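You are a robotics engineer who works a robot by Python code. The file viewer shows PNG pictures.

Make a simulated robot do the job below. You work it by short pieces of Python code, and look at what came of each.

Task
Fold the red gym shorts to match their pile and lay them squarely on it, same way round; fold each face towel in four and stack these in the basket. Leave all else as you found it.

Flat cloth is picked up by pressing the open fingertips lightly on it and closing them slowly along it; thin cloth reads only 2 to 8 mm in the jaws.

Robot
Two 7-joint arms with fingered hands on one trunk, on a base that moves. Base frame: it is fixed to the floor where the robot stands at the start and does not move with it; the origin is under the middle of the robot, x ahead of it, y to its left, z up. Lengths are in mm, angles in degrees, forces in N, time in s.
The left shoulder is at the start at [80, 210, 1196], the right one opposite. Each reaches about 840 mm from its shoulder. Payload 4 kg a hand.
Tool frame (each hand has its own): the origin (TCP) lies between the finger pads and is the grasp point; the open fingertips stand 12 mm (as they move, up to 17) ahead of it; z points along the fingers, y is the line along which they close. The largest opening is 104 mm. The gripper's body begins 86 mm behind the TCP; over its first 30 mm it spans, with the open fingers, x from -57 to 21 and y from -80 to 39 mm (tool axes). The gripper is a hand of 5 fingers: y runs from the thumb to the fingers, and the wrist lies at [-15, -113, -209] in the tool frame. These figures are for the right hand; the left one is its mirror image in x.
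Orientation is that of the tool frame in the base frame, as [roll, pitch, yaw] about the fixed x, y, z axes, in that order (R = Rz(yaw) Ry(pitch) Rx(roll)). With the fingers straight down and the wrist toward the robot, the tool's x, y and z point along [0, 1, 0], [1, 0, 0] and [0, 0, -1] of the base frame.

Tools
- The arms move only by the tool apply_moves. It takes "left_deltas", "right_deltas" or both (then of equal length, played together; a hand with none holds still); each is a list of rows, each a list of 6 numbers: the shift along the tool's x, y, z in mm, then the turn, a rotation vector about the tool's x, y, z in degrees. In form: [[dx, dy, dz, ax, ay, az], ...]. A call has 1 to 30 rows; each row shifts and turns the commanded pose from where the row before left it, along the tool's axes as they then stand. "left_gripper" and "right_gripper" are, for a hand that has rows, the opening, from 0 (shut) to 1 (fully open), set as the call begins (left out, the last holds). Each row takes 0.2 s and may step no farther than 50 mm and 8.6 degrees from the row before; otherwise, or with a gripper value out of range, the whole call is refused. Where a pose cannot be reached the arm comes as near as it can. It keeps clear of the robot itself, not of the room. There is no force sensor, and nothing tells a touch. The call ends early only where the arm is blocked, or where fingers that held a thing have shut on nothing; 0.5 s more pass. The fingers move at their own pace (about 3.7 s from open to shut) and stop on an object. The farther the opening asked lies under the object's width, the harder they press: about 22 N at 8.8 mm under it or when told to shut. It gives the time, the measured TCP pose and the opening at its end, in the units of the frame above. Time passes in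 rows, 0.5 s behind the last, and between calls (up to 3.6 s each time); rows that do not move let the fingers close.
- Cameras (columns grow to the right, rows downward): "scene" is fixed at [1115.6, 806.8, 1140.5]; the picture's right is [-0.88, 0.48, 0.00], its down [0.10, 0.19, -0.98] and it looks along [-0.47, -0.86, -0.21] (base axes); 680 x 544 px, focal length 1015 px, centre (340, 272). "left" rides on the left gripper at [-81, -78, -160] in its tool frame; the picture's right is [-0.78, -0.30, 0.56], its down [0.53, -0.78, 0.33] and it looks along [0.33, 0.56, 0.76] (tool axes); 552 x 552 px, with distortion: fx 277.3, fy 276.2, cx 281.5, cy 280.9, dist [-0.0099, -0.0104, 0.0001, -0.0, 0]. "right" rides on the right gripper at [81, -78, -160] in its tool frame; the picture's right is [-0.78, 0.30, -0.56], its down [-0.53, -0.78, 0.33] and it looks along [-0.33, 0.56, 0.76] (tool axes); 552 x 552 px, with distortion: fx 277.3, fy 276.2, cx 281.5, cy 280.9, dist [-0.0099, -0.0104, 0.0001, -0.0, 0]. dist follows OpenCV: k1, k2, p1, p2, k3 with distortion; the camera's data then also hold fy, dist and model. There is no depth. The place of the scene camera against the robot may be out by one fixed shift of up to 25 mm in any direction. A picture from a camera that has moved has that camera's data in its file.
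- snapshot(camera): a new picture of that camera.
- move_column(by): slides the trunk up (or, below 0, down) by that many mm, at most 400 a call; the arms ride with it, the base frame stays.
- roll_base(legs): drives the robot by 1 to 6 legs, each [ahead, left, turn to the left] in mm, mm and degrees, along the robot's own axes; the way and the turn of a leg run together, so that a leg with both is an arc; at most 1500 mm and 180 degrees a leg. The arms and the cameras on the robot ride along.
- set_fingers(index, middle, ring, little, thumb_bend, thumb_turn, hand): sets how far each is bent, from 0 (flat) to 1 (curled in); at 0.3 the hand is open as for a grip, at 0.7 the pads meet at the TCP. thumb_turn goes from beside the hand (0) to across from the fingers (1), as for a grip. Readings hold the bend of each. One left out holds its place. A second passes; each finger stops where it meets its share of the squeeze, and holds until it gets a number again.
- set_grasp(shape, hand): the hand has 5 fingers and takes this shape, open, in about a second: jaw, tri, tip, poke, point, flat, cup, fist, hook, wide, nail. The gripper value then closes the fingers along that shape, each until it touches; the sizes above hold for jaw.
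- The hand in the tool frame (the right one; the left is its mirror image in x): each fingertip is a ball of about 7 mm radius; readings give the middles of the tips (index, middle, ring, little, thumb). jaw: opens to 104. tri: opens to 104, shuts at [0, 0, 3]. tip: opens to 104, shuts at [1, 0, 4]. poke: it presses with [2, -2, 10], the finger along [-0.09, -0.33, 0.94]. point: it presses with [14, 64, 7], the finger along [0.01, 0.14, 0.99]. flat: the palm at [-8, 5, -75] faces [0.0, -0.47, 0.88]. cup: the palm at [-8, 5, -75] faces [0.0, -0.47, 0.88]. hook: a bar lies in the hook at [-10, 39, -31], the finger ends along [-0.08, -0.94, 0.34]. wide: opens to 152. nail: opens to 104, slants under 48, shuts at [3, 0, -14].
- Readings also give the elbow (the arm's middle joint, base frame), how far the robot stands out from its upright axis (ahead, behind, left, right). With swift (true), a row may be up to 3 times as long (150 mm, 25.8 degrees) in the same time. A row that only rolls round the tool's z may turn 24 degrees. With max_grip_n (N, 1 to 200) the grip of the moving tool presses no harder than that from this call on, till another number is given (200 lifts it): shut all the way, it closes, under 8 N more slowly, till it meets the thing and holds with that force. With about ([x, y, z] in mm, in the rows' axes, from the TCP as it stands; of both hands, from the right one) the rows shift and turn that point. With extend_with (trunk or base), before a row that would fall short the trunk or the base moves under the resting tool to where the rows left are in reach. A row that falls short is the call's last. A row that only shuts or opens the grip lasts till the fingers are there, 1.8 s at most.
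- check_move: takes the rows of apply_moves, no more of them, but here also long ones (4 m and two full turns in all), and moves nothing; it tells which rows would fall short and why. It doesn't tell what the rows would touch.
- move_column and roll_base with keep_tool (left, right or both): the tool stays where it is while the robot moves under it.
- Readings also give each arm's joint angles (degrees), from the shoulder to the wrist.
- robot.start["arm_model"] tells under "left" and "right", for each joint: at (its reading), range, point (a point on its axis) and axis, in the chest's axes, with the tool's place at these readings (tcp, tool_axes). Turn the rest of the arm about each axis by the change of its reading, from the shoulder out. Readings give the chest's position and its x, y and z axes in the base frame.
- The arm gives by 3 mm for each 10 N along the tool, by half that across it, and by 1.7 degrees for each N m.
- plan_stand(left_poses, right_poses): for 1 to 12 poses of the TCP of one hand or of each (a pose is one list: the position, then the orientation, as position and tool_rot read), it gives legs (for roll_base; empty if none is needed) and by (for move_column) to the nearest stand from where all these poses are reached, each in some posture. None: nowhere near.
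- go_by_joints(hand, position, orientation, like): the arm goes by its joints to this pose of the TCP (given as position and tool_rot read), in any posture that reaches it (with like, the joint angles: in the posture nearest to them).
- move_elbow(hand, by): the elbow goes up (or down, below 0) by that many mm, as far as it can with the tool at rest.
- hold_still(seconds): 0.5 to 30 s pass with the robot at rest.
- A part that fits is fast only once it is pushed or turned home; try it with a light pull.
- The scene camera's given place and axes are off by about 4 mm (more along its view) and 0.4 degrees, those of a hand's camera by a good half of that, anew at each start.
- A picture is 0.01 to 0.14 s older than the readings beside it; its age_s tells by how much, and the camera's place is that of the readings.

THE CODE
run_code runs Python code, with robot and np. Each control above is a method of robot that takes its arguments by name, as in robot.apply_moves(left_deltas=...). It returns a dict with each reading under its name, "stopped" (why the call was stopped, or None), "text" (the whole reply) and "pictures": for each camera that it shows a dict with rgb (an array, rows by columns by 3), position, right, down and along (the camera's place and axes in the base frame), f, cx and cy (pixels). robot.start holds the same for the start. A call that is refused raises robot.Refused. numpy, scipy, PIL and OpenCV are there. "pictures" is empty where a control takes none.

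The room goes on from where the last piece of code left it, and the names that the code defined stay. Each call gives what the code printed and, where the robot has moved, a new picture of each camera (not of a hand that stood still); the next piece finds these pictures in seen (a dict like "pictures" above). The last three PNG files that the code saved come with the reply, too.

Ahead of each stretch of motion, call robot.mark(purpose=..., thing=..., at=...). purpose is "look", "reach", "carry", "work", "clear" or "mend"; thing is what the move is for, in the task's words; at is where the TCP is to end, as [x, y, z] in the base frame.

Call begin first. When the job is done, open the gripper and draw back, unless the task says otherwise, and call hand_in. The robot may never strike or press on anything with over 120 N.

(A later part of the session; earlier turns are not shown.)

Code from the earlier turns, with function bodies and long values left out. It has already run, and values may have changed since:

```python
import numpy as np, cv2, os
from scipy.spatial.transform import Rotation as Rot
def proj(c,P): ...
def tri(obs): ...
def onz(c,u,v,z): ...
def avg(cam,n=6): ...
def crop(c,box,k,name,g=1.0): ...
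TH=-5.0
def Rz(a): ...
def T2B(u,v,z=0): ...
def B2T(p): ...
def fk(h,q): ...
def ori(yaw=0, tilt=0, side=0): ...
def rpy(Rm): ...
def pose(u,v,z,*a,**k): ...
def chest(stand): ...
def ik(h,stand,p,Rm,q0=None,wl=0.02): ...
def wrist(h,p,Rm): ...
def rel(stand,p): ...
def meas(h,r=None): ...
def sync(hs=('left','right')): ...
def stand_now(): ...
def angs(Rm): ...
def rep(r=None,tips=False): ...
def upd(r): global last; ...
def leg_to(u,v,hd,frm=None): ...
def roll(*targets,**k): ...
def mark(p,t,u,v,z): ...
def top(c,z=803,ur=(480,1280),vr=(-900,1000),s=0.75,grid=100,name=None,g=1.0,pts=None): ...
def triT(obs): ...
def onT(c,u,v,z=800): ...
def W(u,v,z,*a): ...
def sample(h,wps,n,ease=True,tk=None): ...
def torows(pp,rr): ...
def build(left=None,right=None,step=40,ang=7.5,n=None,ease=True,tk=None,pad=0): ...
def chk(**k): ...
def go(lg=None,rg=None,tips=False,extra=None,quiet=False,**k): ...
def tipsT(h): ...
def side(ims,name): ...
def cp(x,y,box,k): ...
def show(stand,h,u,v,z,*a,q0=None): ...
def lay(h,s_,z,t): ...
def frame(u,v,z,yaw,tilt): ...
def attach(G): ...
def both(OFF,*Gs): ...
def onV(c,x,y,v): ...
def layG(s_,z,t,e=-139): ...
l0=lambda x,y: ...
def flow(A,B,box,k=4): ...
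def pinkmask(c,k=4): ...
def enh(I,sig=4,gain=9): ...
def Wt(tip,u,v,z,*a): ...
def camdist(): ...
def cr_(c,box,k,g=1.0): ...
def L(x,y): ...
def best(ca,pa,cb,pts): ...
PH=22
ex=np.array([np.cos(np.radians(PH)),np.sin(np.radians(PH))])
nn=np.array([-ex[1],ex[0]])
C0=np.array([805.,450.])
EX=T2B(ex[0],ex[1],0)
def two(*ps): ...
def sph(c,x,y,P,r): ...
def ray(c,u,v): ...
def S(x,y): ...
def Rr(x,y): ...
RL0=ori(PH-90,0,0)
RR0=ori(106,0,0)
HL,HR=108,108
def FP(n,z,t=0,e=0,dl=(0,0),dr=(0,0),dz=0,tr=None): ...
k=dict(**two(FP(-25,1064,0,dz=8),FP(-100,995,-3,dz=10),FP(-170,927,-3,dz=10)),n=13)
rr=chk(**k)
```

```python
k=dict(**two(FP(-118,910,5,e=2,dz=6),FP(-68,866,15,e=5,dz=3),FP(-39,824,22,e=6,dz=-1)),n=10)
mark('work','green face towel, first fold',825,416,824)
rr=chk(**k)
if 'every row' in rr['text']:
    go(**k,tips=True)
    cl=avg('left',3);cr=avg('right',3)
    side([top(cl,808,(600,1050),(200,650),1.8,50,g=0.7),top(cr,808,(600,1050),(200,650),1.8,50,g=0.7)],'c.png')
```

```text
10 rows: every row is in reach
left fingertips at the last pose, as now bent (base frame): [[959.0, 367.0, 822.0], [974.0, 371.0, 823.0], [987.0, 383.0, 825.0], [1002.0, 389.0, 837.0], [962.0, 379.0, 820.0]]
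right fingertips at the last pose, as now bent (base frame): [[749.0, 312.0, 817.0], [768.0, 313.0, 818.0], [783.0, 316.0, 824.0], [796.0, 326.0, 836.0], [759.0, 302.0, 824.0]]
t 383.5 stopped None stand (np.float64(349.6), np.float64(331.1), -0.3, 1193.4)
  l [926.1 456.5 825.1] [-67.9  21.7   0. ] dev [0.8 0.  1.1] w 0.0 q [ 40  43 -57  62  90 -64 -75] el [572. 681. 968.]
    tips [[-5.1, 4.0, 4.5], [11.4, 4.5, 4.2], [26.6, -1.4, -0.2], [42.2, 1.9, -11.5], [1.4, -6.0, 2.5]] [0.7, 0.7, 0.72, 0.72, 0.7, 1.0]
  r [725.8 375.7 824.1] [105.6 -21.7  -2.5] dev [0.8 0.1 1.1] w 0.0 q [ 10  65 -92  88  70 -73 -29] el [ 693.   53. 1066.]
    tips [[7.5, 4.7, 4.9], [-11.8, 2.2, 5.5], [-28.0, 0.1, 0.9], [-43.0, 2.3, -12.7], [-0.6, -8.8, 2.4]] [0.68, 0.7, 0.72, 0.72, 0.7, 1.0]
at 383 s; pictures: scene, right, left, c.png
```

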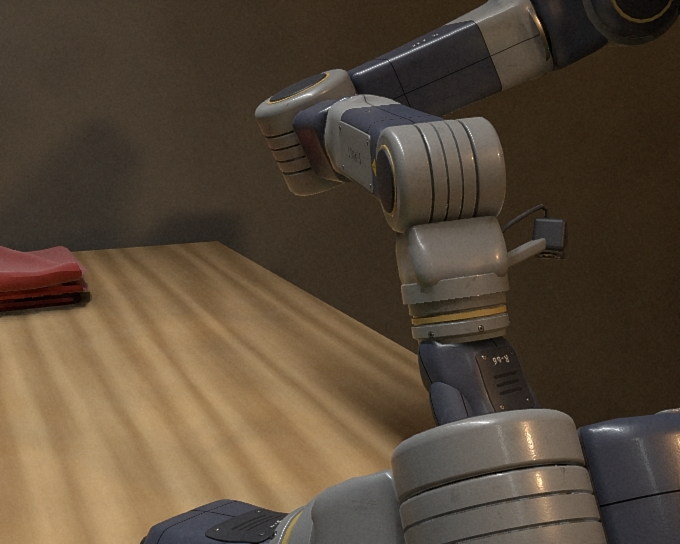

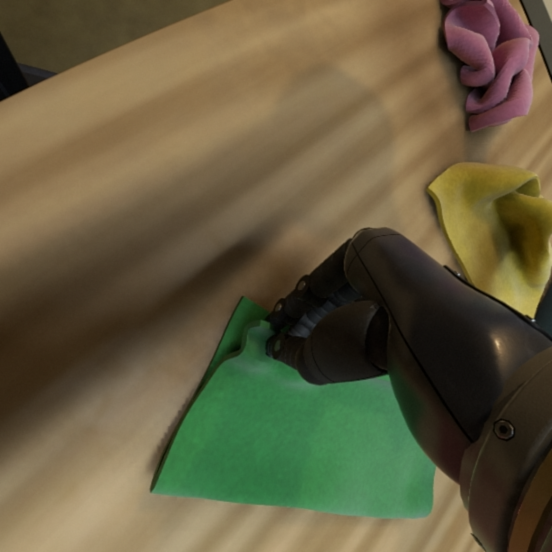

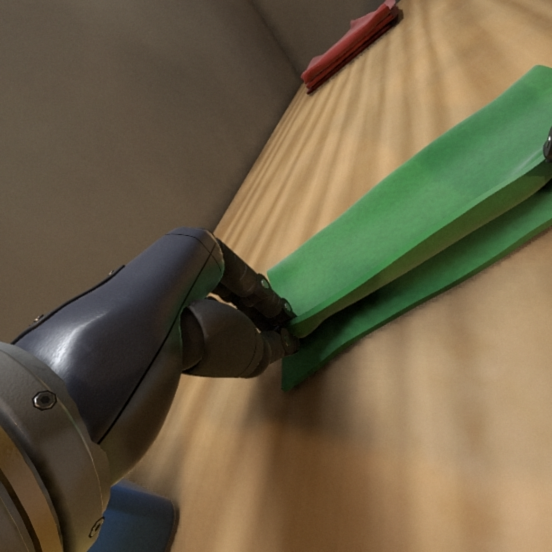

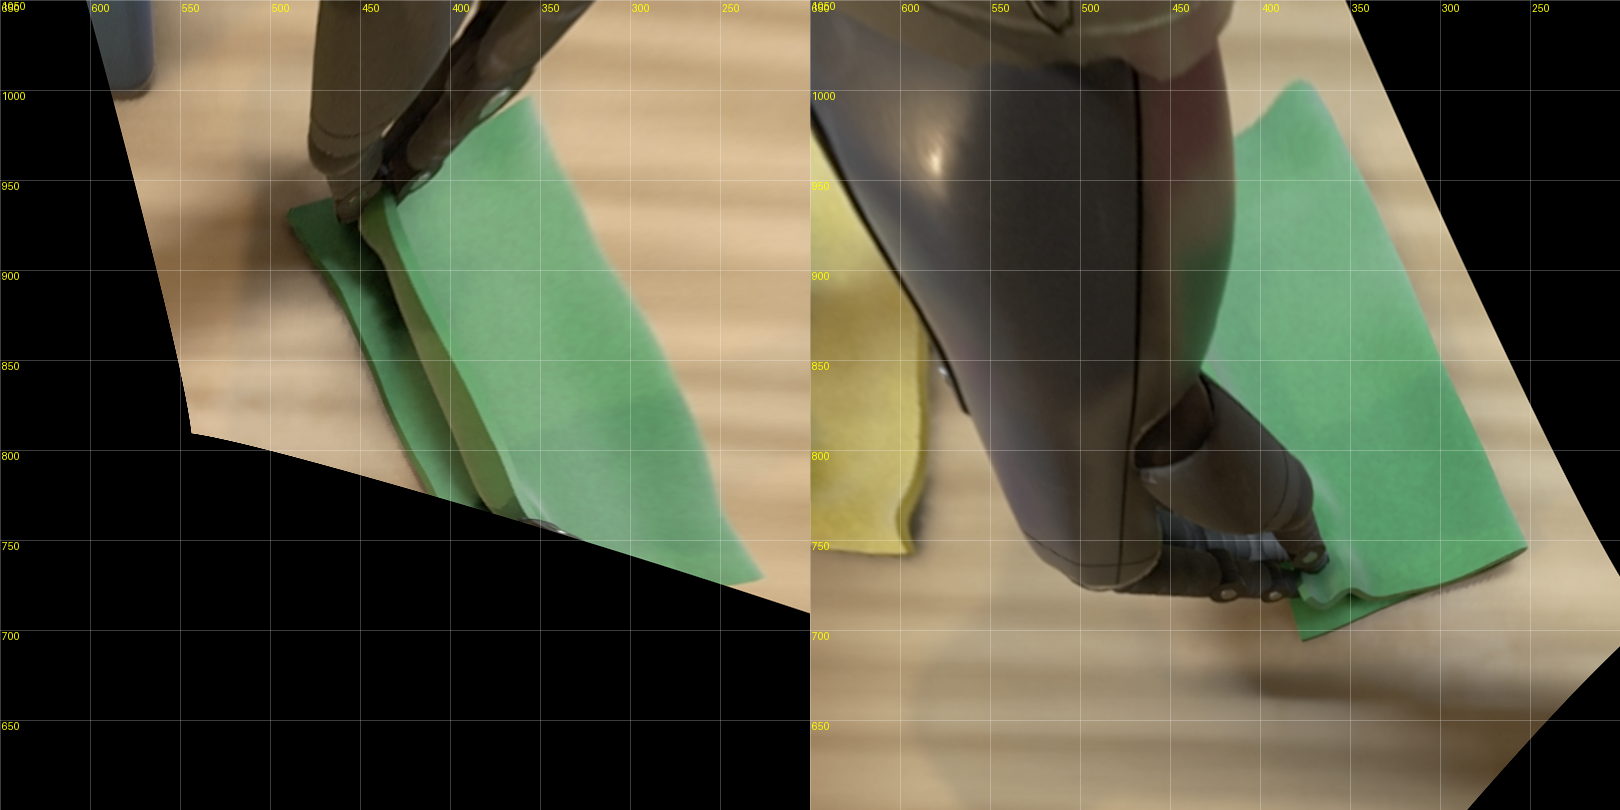

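```python
mark('clear','green face towel',810,450,900)
go(**two(FP(-38,828,22,e=6,dz=-1)),n=2,pad=3,lg=0.25,rg=0.25,quiet=True)
go(**two(FP(-15,833,20,e=6,dz=-1),FP(0,860,12,e=6),FP(0,920,0,e=0)),n=7,tips=True)
cl=avg('left',3);cr=avg('right',3)
side([top(cl,808,(600,1050),(200,650),1.8,50,g=0.7),top(cr,808,(600,1050),(200,650),1.8,50,g=0.7)],'c.png')
```

```text
t 386.6 stopped None stand (np.float64(349.6), np.float64(331.1), -0.3, 1193.3)
  l [905.2 490.  921.8] [-68.1  -0.   -0.1] dev [ 0.1 -0.5  1.8] w 25.7 q [ 41  61 -62  75  79 -80 -45] el [ 616.  721. 1039.]
    tips [[-6.6, 20.6, 4.1], [11.7, 20.2, 3.4], [27.2, 21.7, -0.2], [43.2, 21.8, -12.1], [1.2, -20.7, 2.9]] [0.6, 0.6, 0.6, 0.6, 0.6, 1.0]
  r [705.5 409.2 921. ] [ 1.06e+02 -2.00e-01  1.00e-01] dev [ 0.6 -0.3  1. ] w 26.4 q [ 17  63 -78  96  84 -72 -34] el [ 678.   22. 1055.]
    tips [[6.1, 20.5, 3.9], [-10.8, 20.5, 4.0], [-26.8, 19.8, 1.3], [-42.4, 22.0, -11.7], [0.2, -20.7, 2.8]] [0.6, 0.6, 0.6, 0.6, 0.6, 1.0]
at 387 s; pictures: scene, right, left, c.png
```

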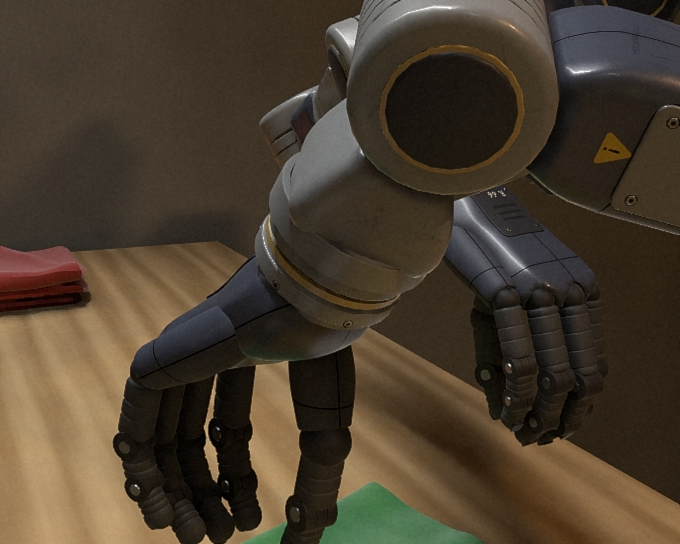

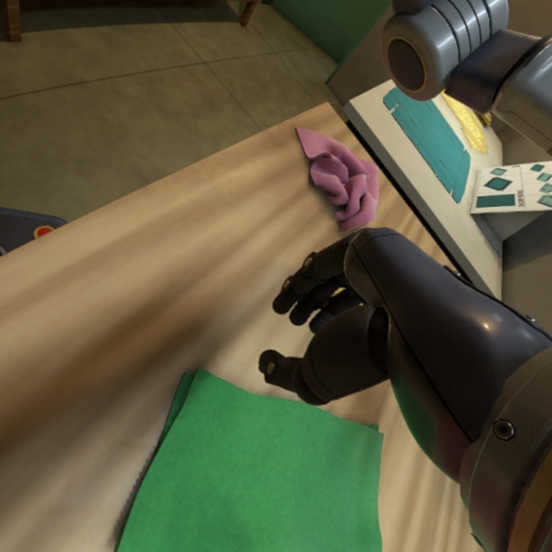

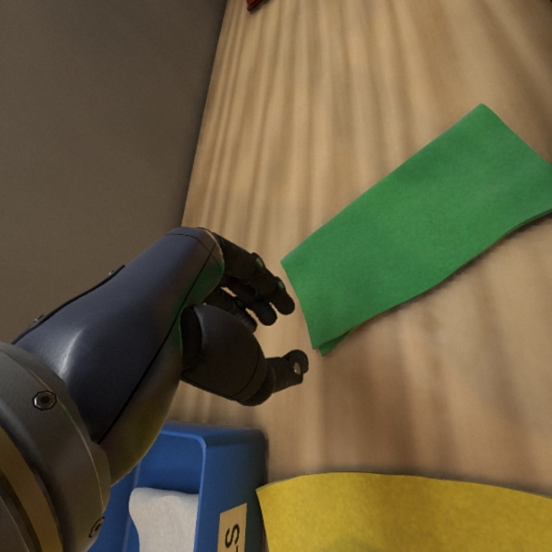

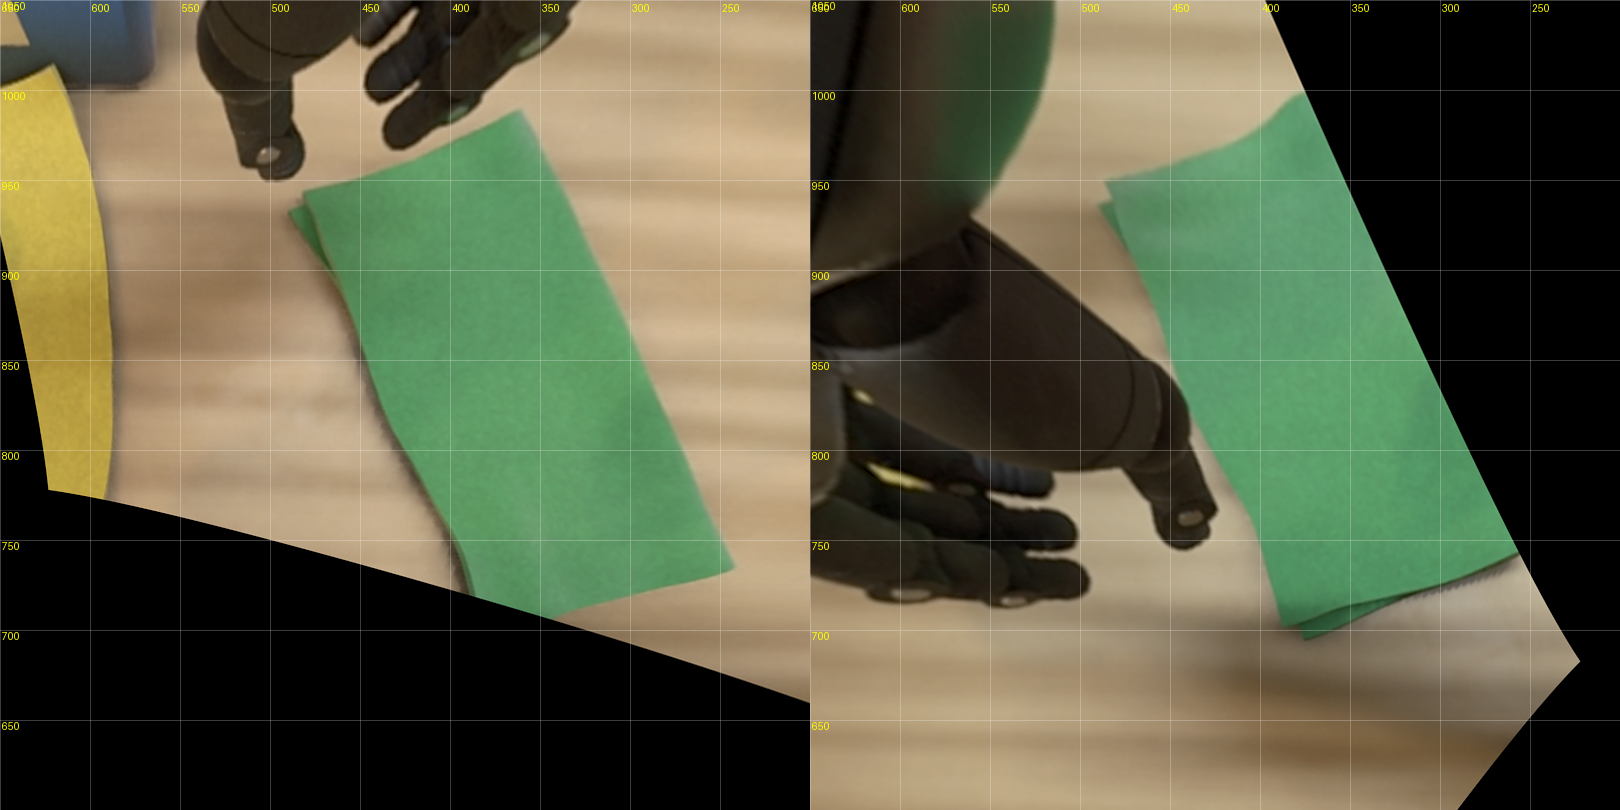

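```python
def pair(c,z,fy,half,sk,sd,tilt=0,ft=0):
    # two hands side by side on a ridge through c; fy frame yaw, ft frame tilt
    G=frame(c[0],c[1],z,fy,ft);G0=Rz(TH)
    out=[]
    for s in (1,-1):
        Rl=G0.T@ori(-s*sk,tilt,-s*sd)
        out.append((G[0]+G[1]@np.array([0,s*half,0.]),G[1]@Rl))
    return tuple(out)
def camgap(p):
    a=p[0][0]+p[0][1]@np.array([-81,-78,-160.]);b=p[1][0]+p[1][1]@np.array([81,-78,-160.]);return np.linalg.norm(a-b).round()
import io,contextlib
def qchk(**k):
    with contextlib.redirect_stdout(io.StringIO()): return chk(**k)
cm=np.array([841.,371.])
for half,sk,sd in [(46,25,12),(46,25,6),(46,20,8),(46,15,12),(46,20,4),(46,15,6),(46,30,4)]:
    p0=pair(cm,900,21,90,sk,sd);p=pair(cm,815,21,half,sk,sd)
    rr=qchk(**two(p0,p),n=12)
    print(half,sk,sd,camgap(p),rr['text'][:260].split('\n')[0])
```

```text
46 25 12 75.0 every row is in reach
46 25 6 42.0 every row is in reach
46 20 8 36.0 every row is in reach
46 15 12 44.0 every row is in reach
46 20 4 14.0 every row is in reach
46 15 6 9.0 every row is in reach
46 30 4 49.0 every row is in reach
at 387 s; pictures: scene
```

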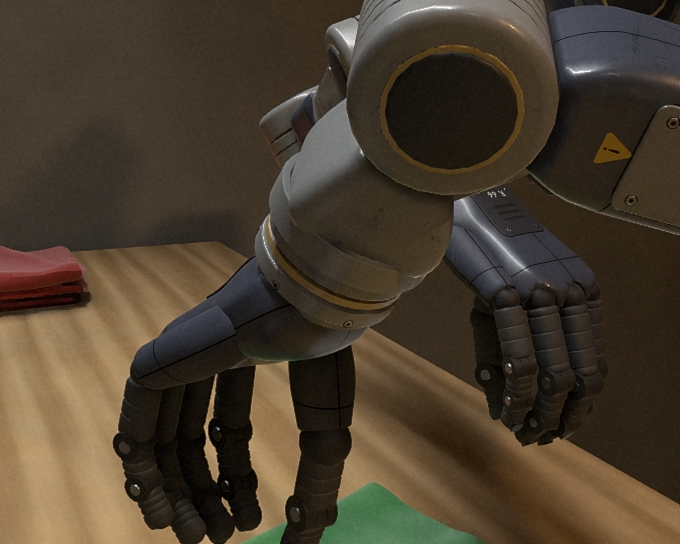

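```python
cm=np.array([839.5,369.5]);FY=20
mark('reach','green face towel, middle line',cm[0],cm[1],815)
p0=pair(cm+[-15,25],890,FY-25,85,40,6,2);p1=pair(cm,845,FY,50,24,10,2.5);p2=pair(cm,815.2,FY,47,24,10,2.5)
k=dict(**two(p1,p2),n=12,tk=[0,.75,1])
P1,R1=sample('left',k['left'],12,True,k['tk']);P2,R2=sample('right',k['right'],12,True,k['tk'])
print([camgap(((a,b),(c,d))) for a,b,c,d in zip(P1,R1,P2,R2)],np.linalg.norm(P1-P2,axis=1).round())
rr=chk(**k)
```

```text
[np.float64(268.0), np.float64(250.0), np.float64(227.0), np.float64(202.0), np.float64(176.0), np.float64(151.0), np.float64(128.0), np.float64(106.0), np.float64(83.0), np.float64(73.0), np.float64(72.0), np.float64(70.0), np.float64(68.0)] [216. 194. 165. 136. 111.  97.  95.  99. 100.  99.  97.  96.  94.]
16 rows: every row is in reach
left fingertips at the last pose, as now bent (base frame): [[876.0, 330.0, 814.0], [878.0, 347.0, 811.0], [882.0, 363.0, 812.0], [885.0, 380.0, 822.0], [836.0, 343.0, 812.0]]
right fingertips at the last pose, as now bent (base frame): [[893.0, 267.0, 814.0], [904.0, 254.0, 811.0], [914.0, 242.0, 812.0], [927.0, 229.0, 822.0], [865.0, 237.0, 812.0]]
at 387 s; pictures: scene
```

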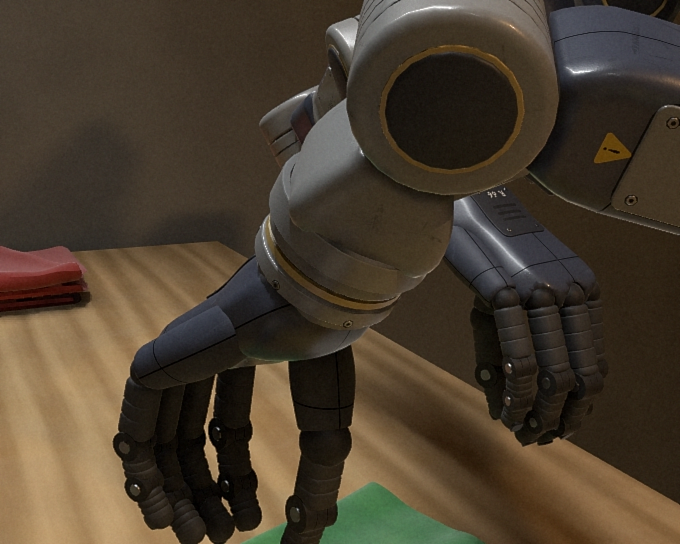

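```python
pm=(W(858,462,885,-33,1,-5),W(790,325,885,73,1,5))
k=dict(**two(pm,p1,p2),n=12,tk=[0,.42,.78,1])
P1,R1=sample('left',k['left'],12,True,k['tk']);P2,R2=sample('right',k['right'],12,True,k['tk'])
print(min(camgap(((a,b),(c,d))) for a,b,c,d in zip(P1,R1,P2,R2)),np.linalg.norm(P1-P2,axis=1).round())
rr=qchk(**k)
if 'every row' in rr['text']:
    go(**k,lg=0.55,rg=0.55,tips=True)
    go(**two(pair(cm,814.9,FY,47,24,10,2.5)),n=2,pad=6,lg=0,rg=0,quiet=True)
    mark('carry','green face towel',1050,715,1035)
    go(**two(pair(cm,965,FY,46,24,10,2.5)),n=8,tips=True)
    cl=avg('left',2);cr=avg('right',2);cs=avg('scene',2)
    side([cr_(cl,(180,200,552,552),2,0.6),cr_(cr,(0,200,372,552),2,0.6)],'c.png')
```

```text
68.0 [216. 207. 196. 185. 173. 158. 135. 112. 102.  99.  97.  95.  94.]
t 390.0 stopped None stand (np.float64(349.6), np.float64(331.1), -0.3, 1193.4)
  l [823.9 412.5 818. ] [-4.1  2.7 -9.8] dev [ 0.5 -1.2  2.8] w 56.7 q [ 55  21 -84 106   9 -68  34] el [475. 638. 912.]
    tips [[-6.1, 36.4, 3.7], [11.1, 34.8, 4.1], [27.1, 36.2, 0.5], [42.1, 38.0, -11.9], [-0.1, -36.7, 3.0]] [0.48, 0.48, 0.48, 0.48, 0.49, 1.0]
  r [856.6 324.9 817.8] [44.2  2.7  9.6] dev [ 1.  -0.4  2.6] w 56.4 q [ 34  48 -81  84  56 -52   1] el [602. -20. 991.]
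    tips [[5.8, 35.4, 3.6], [-11.1, 34.4, 3.8], [-26.4, 36.2, -0.7], [-43.2, 38.0, -11.6], [0.4, -36.8, 3.2]] [0.48, 0.48, 0.48, 0.48, 0.48, 1.0]
t 396.7 stopped None stand (np.float64(349.6), np.float64(331.1), -0.3, 1193.5)
  l [824.2 412.4 966.1] [-4.1  2.6 -9.9] dev [ 0.4 -0.3  1.1] w 0.0 q [ 35  44 -62 117  26 -94  46] el [587. 670. 971.]
    tips [[-7.5, 2.8, 4.7], [10.6, 7.3, 2.8], [26.3, -0.4, -0.2], [43.0, 1.6, -12.5], [-1.4, -11.0, 3.2]] [0.7, 0.7, 0.72, 0.72, 0.68, 1.0]
  r [855.2 326.9 966.6] [44.1  2.6  9.8] dev [0.  0.6 1.6] w 0.0 q [ 30  64 -70  94  65 -69  13] el [ 649.  -32. 1057.]
    tips [[7.2, 4.7, 5.4], [-9.6, 7.0, 1.4], [-28.8, 0.6, 0.1], [-42.5, 2.5, -12.3], [0.7, -12.0, 3.8]] [0.67, 0.7, 0.72, 0.72, 0.69, 1.0]
at 400 s; pictures: scene, right, left, c.png
```

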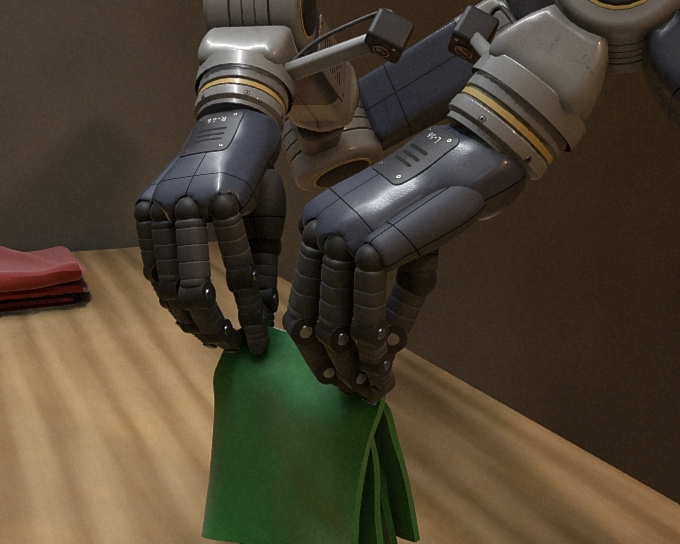

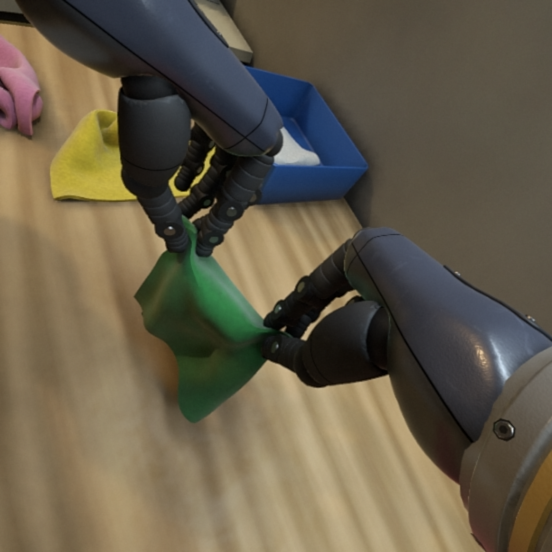

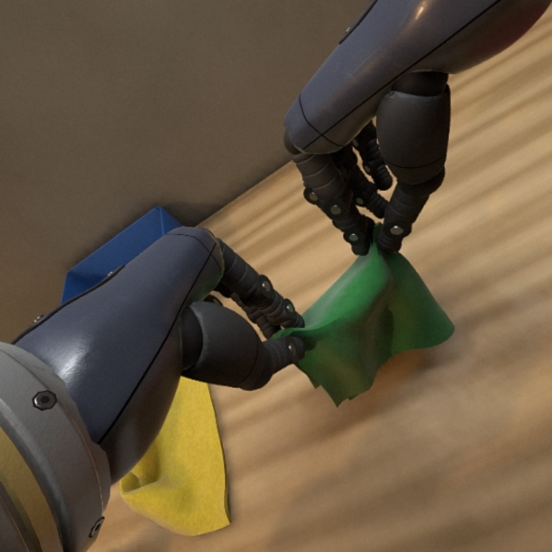

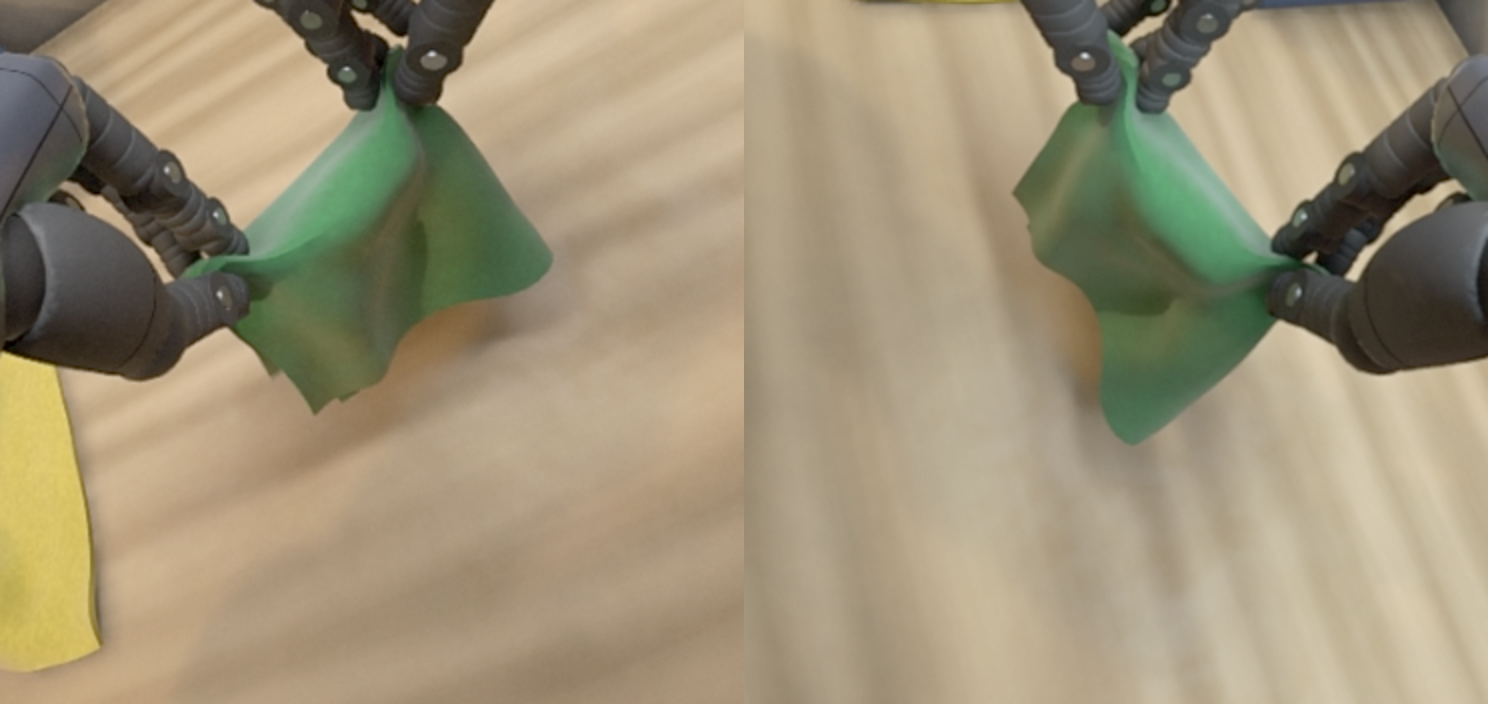

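```python
k=dict(**two(pair(np.array([865.,400.]),1040,-5,49.5,12,15,0)),n=8)
print(camgap((k['left'][0],k['right'][0])))
rr=qchk(**k)
if 'every row' in rr['text']:
    go(**k,quiet=True)
    roll((490,590,5))
    cl=avg('left',2);cr=avg('right',2)
    side([top(cl,820,(950,1280),(520,860),2.4,50,g=0.7),top(cr,820,(950,1280),(520,860),2.4,50,g=0.7)],'c.png')
```

```text
59.0
t 405.0 stopped None stand (np.float64(488.8), np.float64(587.0), 5.2, 1192.7)
  l [ 996.1  752.7 1041.1] [-11.7   0.2 -15.3] dev [0. 0. 0.] w 0.0 q [ 35  58 -45 101  54 -94  26] el [ 732.  972. 1024.]
  r [ 997.1  656.  1041.6] [12.2  0.4 15.1] dev [0. 0. 0.] w 0.0 q [ 19  74 -65  99  48 -87  65] el [ 861.  297. 1103.]
at 408 s; pictures: scene, right, left, c.png
```

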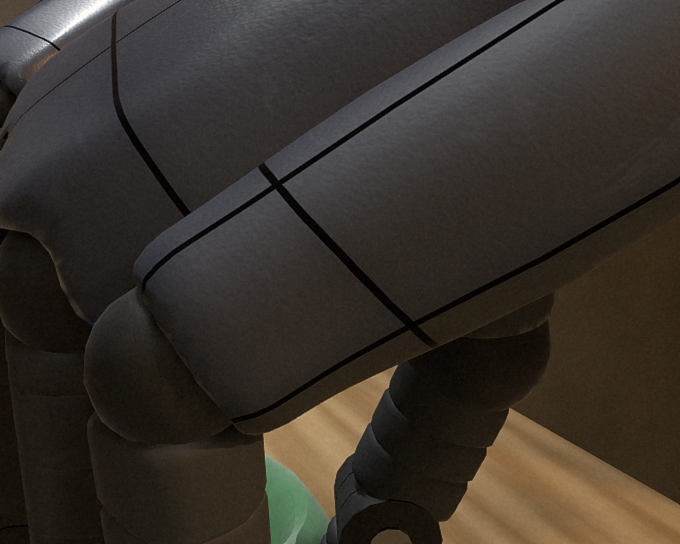

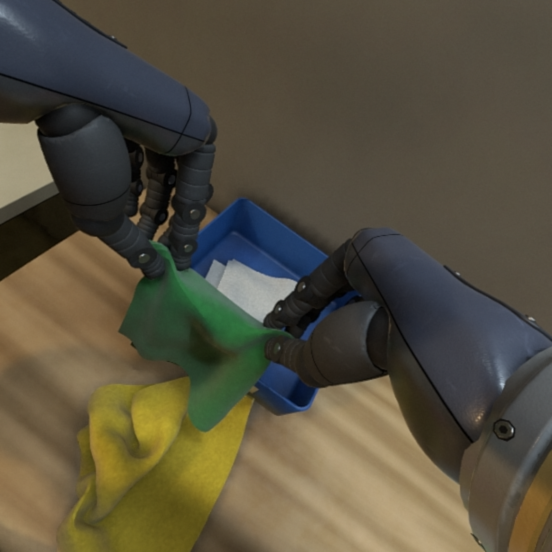

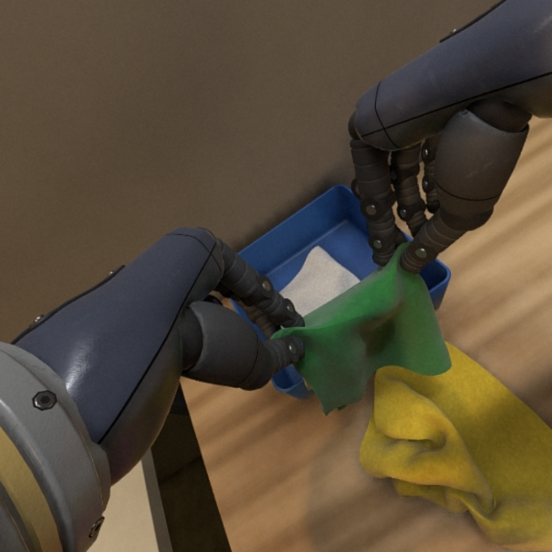

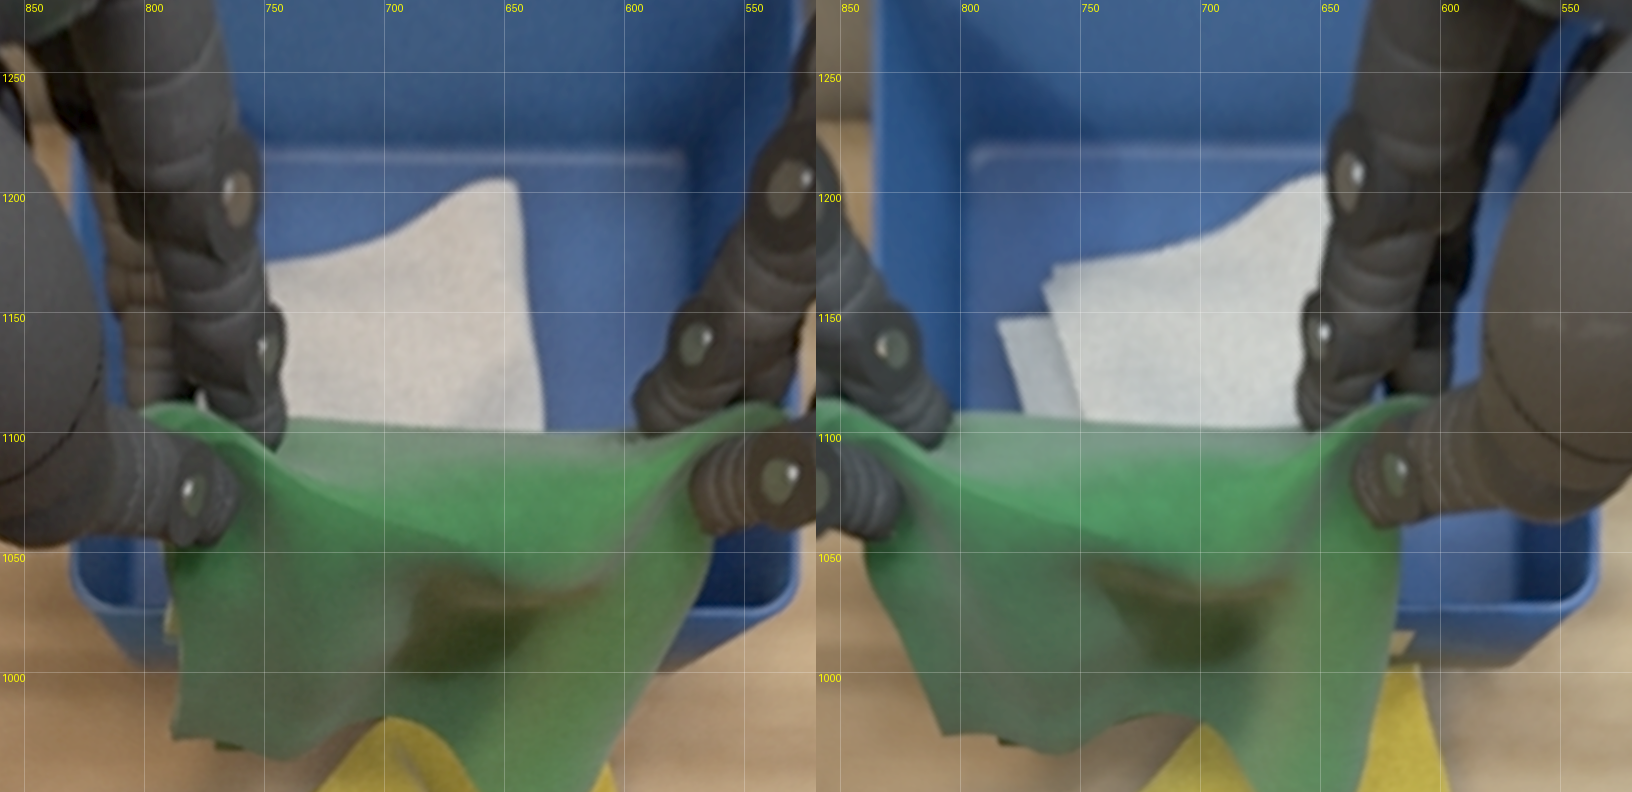

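```python
bl=(270,220,480,440);br=(100,220,310,440)
side([cr_(cl,bl,4,0.6),cr_(cr,br,4,0.6)],'c.png')
print('L bottom',triT([(cl,327,414),(cr,118,331)]))
print('R bottom',triT([(cl,447,369),(cr,203,430)]))
print('white far right',triT([(cl,318,246),(cr,300,282)]))
```

```text
L bottom (array([956. , 771.6, 925.9]), [1.1, 1.1])
R bottom (array([931.6, 649.9, 897.5]), [1.6, 1.6])
white far right (array([1208.4,  644.2,  818. ]), [3.5, 3.5])
at 408 s; pictures: c.png
```

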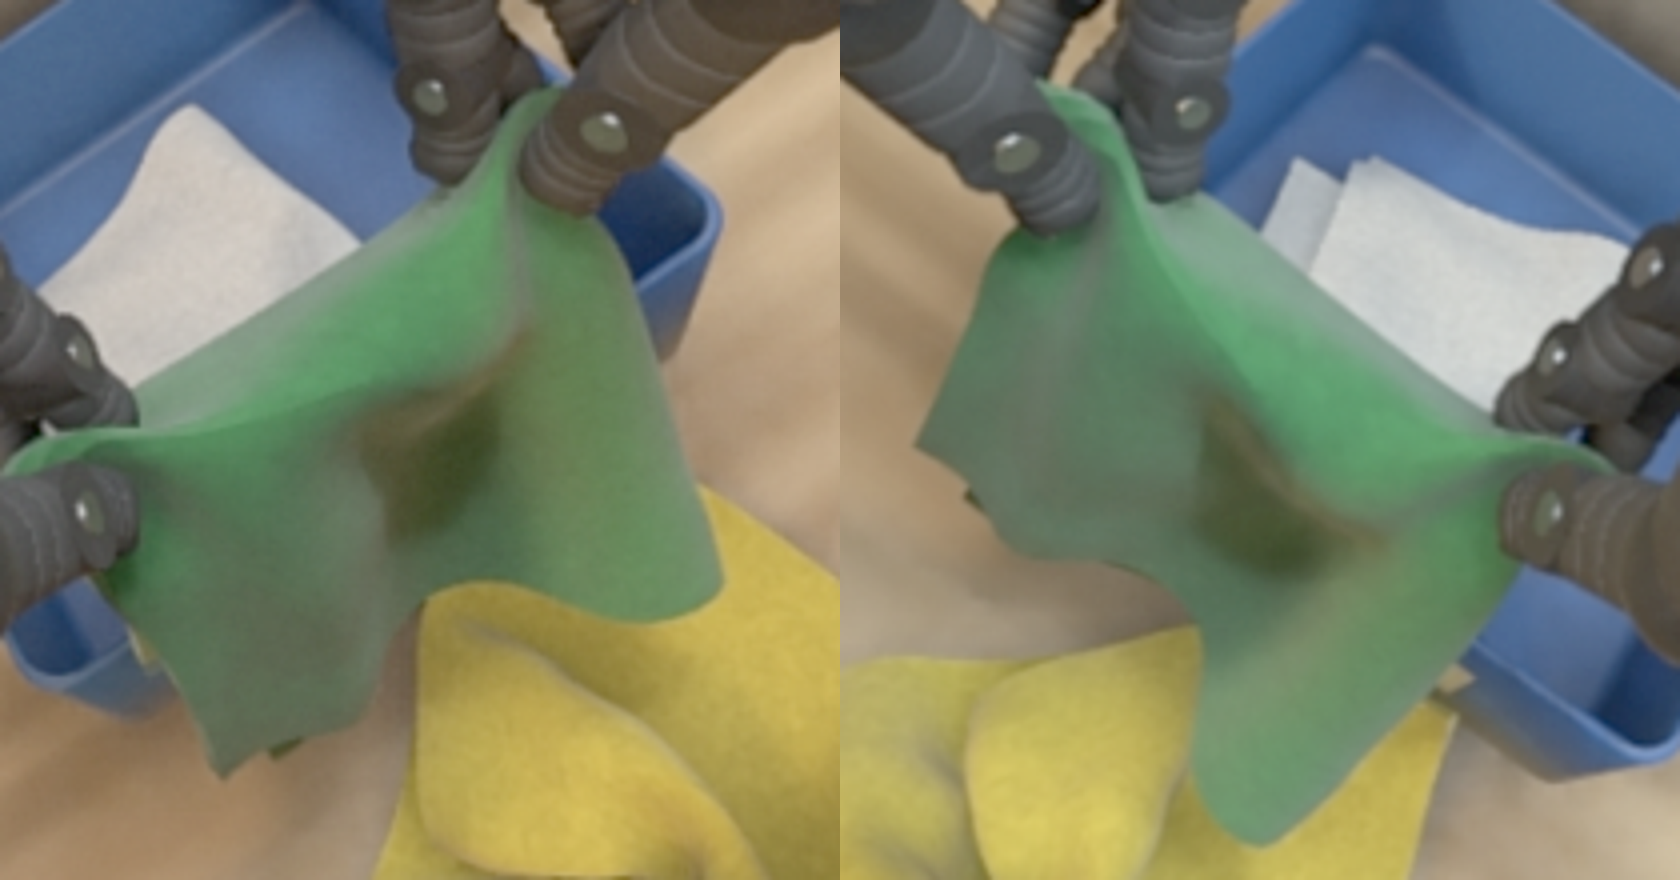

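```python
def pr(u,v,z,ft=0,a=1.0,fy=0,half=49.5):
    G=frame(u,v,z,fy,ft);G0=Rz(TH)
    oL=(-12-10*a,0,-15+13*a);oR=(12,0,15+9*a)
    return tuple((G[0]+G[1]@np.array([0,s*half,0.]),G[1]@G0.T@ori(*o)) for s,o in ((1,oL),(-1,oR)))
ps=[pr(1078,703,1036,0,0.6),pr(1072,703,985,0),pr(1033,703,955,0),pr(1034,703,940,-1),pr(1083,703,922,-6),pr(1122,703,884,-10),pr(1151,703,851,-12)]
print([camgap(p) for p in ps])
st=(488.8,587,5.2,1193)
for p in ps[2:]:
    for h,(pp,Rm) in zip(('left','right'),p):
        w=wrist(h,pp,Rm);print(h[0],B2T(w).round(),np.linalg.norm(B2T(w)-[1041,901,1140]).round(),end=' ')
    print()
rr=chk(**two(*ps),n=22)
```

```text
[np.float64(64.0), np.float64(71.0), np.float64(71.0), np.float64(71.0), np.float64(71.0), np.float64(71.0), np.float64(71.0)]
l [ 937.  816. 1163.] 137.0 r [ 943.  534. 1140.] 380.0 
l [ 941.  816. 1150.] 132.0 r [ 947.  534. 1126.] 380.0 
l [1009.  816. 1139.] 91.0 r [1013.  534. 1115.] 369.0 
l [1063.  816. 1106.] 95.0 r [1066.  534. 1082.] 373.0 
l [1100.  816. 1075.] 123.0 r [1101.  534. 1050.] 383.0 
22 rows: every row is in reach
left fingertips at the last pose, as now bent (base frame): [[1210.0, 640.0, 849.0], [1221.0, 654.0, 847.0], [1223.0, 672.0, 849.0], [1235.0, 686.0, 859.0], [1201.0, 652.0, 852.0]]
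right fingertips at the last pose, as now bent (base frame): [[1206.0, 559.0, 849.0], [1211.0, 544.0, 843.0], [1204.0, 525.0, 839.0], [1209.0, 507.0, 843.0], [1192.0, 550.0, 850.0]]
at 410 s; pictures: scene
```

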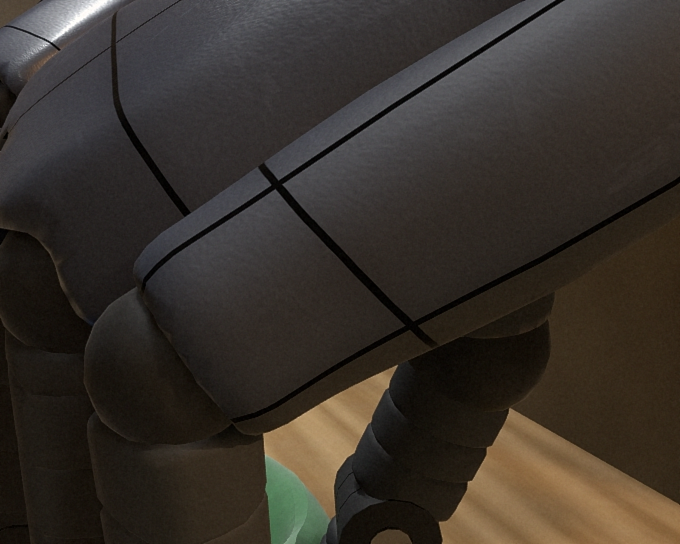

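```python
mark('carry','green face towel',1151,703,851)
go(**two(*ps[:4]),n=11)
cl=avg('left',2);cr=avg('right',2)
side([cr_(cl,(200,180,552,552),2,0.6),cr_(cr,(0,180,352,552),2,0.6)],'c.png')
```

```text
t 412.4 stopped None stand (np.float64(488.9), np.float64(587.1), 5.2, 1191.9)
  l [1033.1  749.3  941.7] [-22.1  -0.7  -2.7] dev [-0.9 -3.2  1.7] w 0.0 q [ 33  52 -56  92  45 -82   9] el [ 722.  960. 1001.]
  r [1032.7  654.   940.6] [11.8 -0.9 24.5] dev [-1.3  0.5  0.6] w 0.0 q [ 25  57 -69  92  42 -68  57] el [ 815.  281. 1023.]
at 413 s; pictures: scene, right, left, c.png
```

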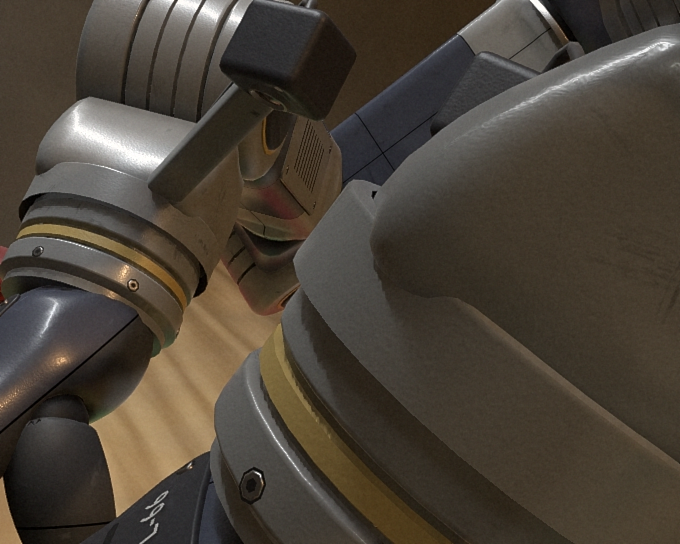

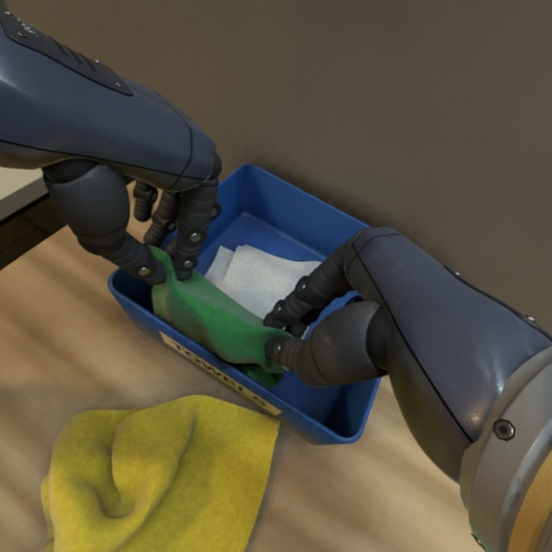

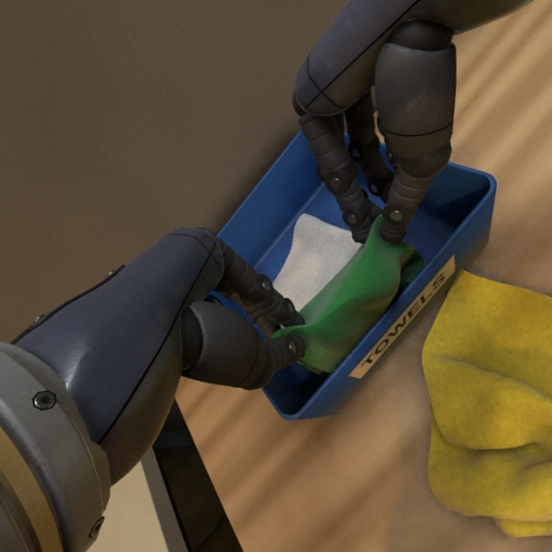

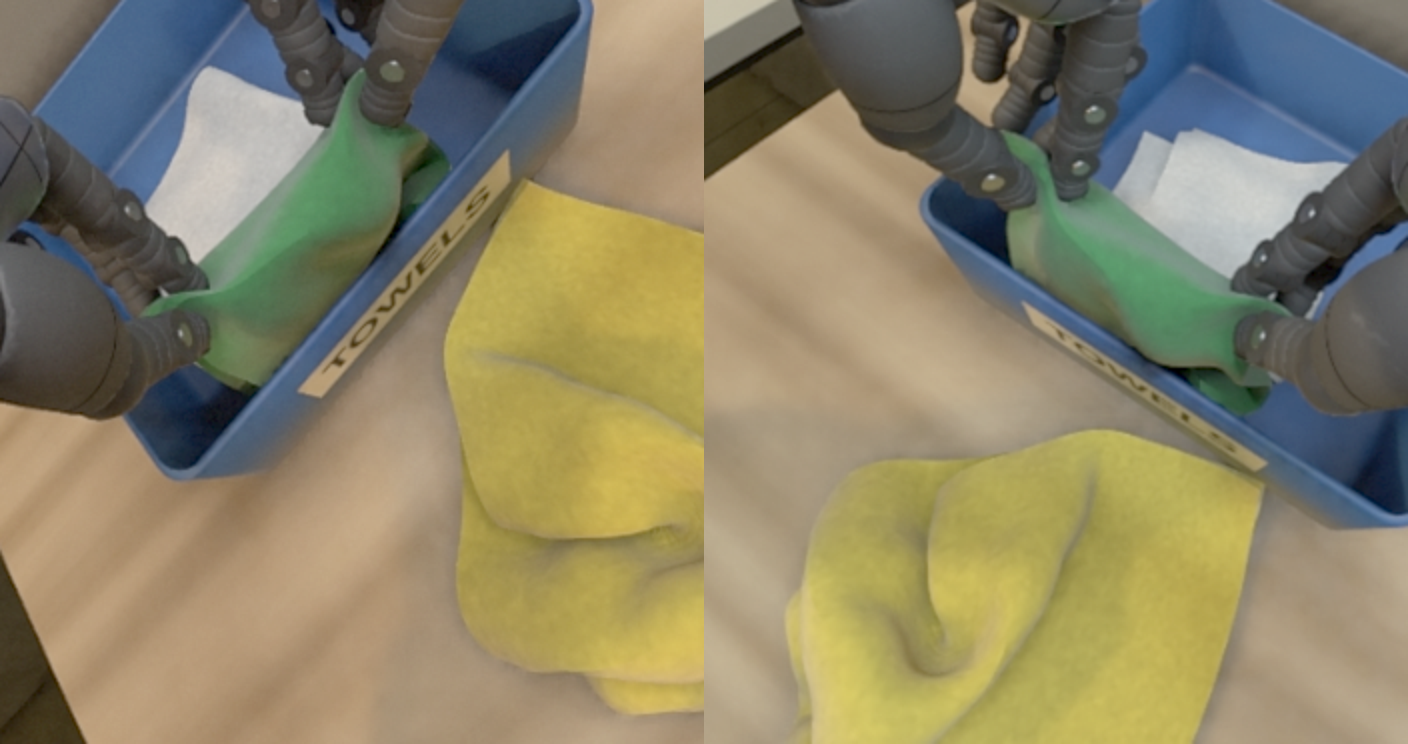

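```python
ps2=[pr(1083,703,924,-6,half=48.5),pr(1122,703,886,-10,half=48.5),pr(1151,703,853,-12,half=48.5)]
go(**two(*ps2),n=9,tips=True)
cl=avg('left',2);cr=avg('right',2)
side([cr_(cl,(200,150,552,552),2,0.6),cr_(cr,(0,150,352,552),2,0.6)],'c.png')
```

```text
t 414.7 stopped None stand (np.float64(488.9), np.float64(587.1), 5.2, 1192.3)
  l [1150.6  748.6  854.3] [-22.6 -11.   -6.9] dev [-0.4 -2.9  1.3] w 0.0 q [ 10  66 -49  37  55 -67 -10] el [ 806.  889. 1057.]
    tips [[-7.2, 4.6, 4.4], [10.6, 7.3, 2.8], [26.3, -0.4, -0.2], [43.0, 1.6, -12.5], [-0.8, -11.4, 3.0]] [0.69, 0.7, 0.72, 0.72, 0.68, 1.0]
  r [1150.   654.6  853. ] [ 12.2 -11.7  26.6] dev [-1.   0.1  0. ] w 0.0 q [  7  64 -60  42  63 -55  28] el [ 852.  358. 1051.]
    tips [[6.8, 4.2, 5.2], [-9.8, 7.2, 2.5], [-28.8, 0.6, 0.1], [-42.5, 2.5, -12.3], [-0.9, -11.0, 3.9]] [0.67, 0.7, 0.72, 0.72, 0.69, 1.0]
at 416 s; pictures: scene, right, left, c.png
```

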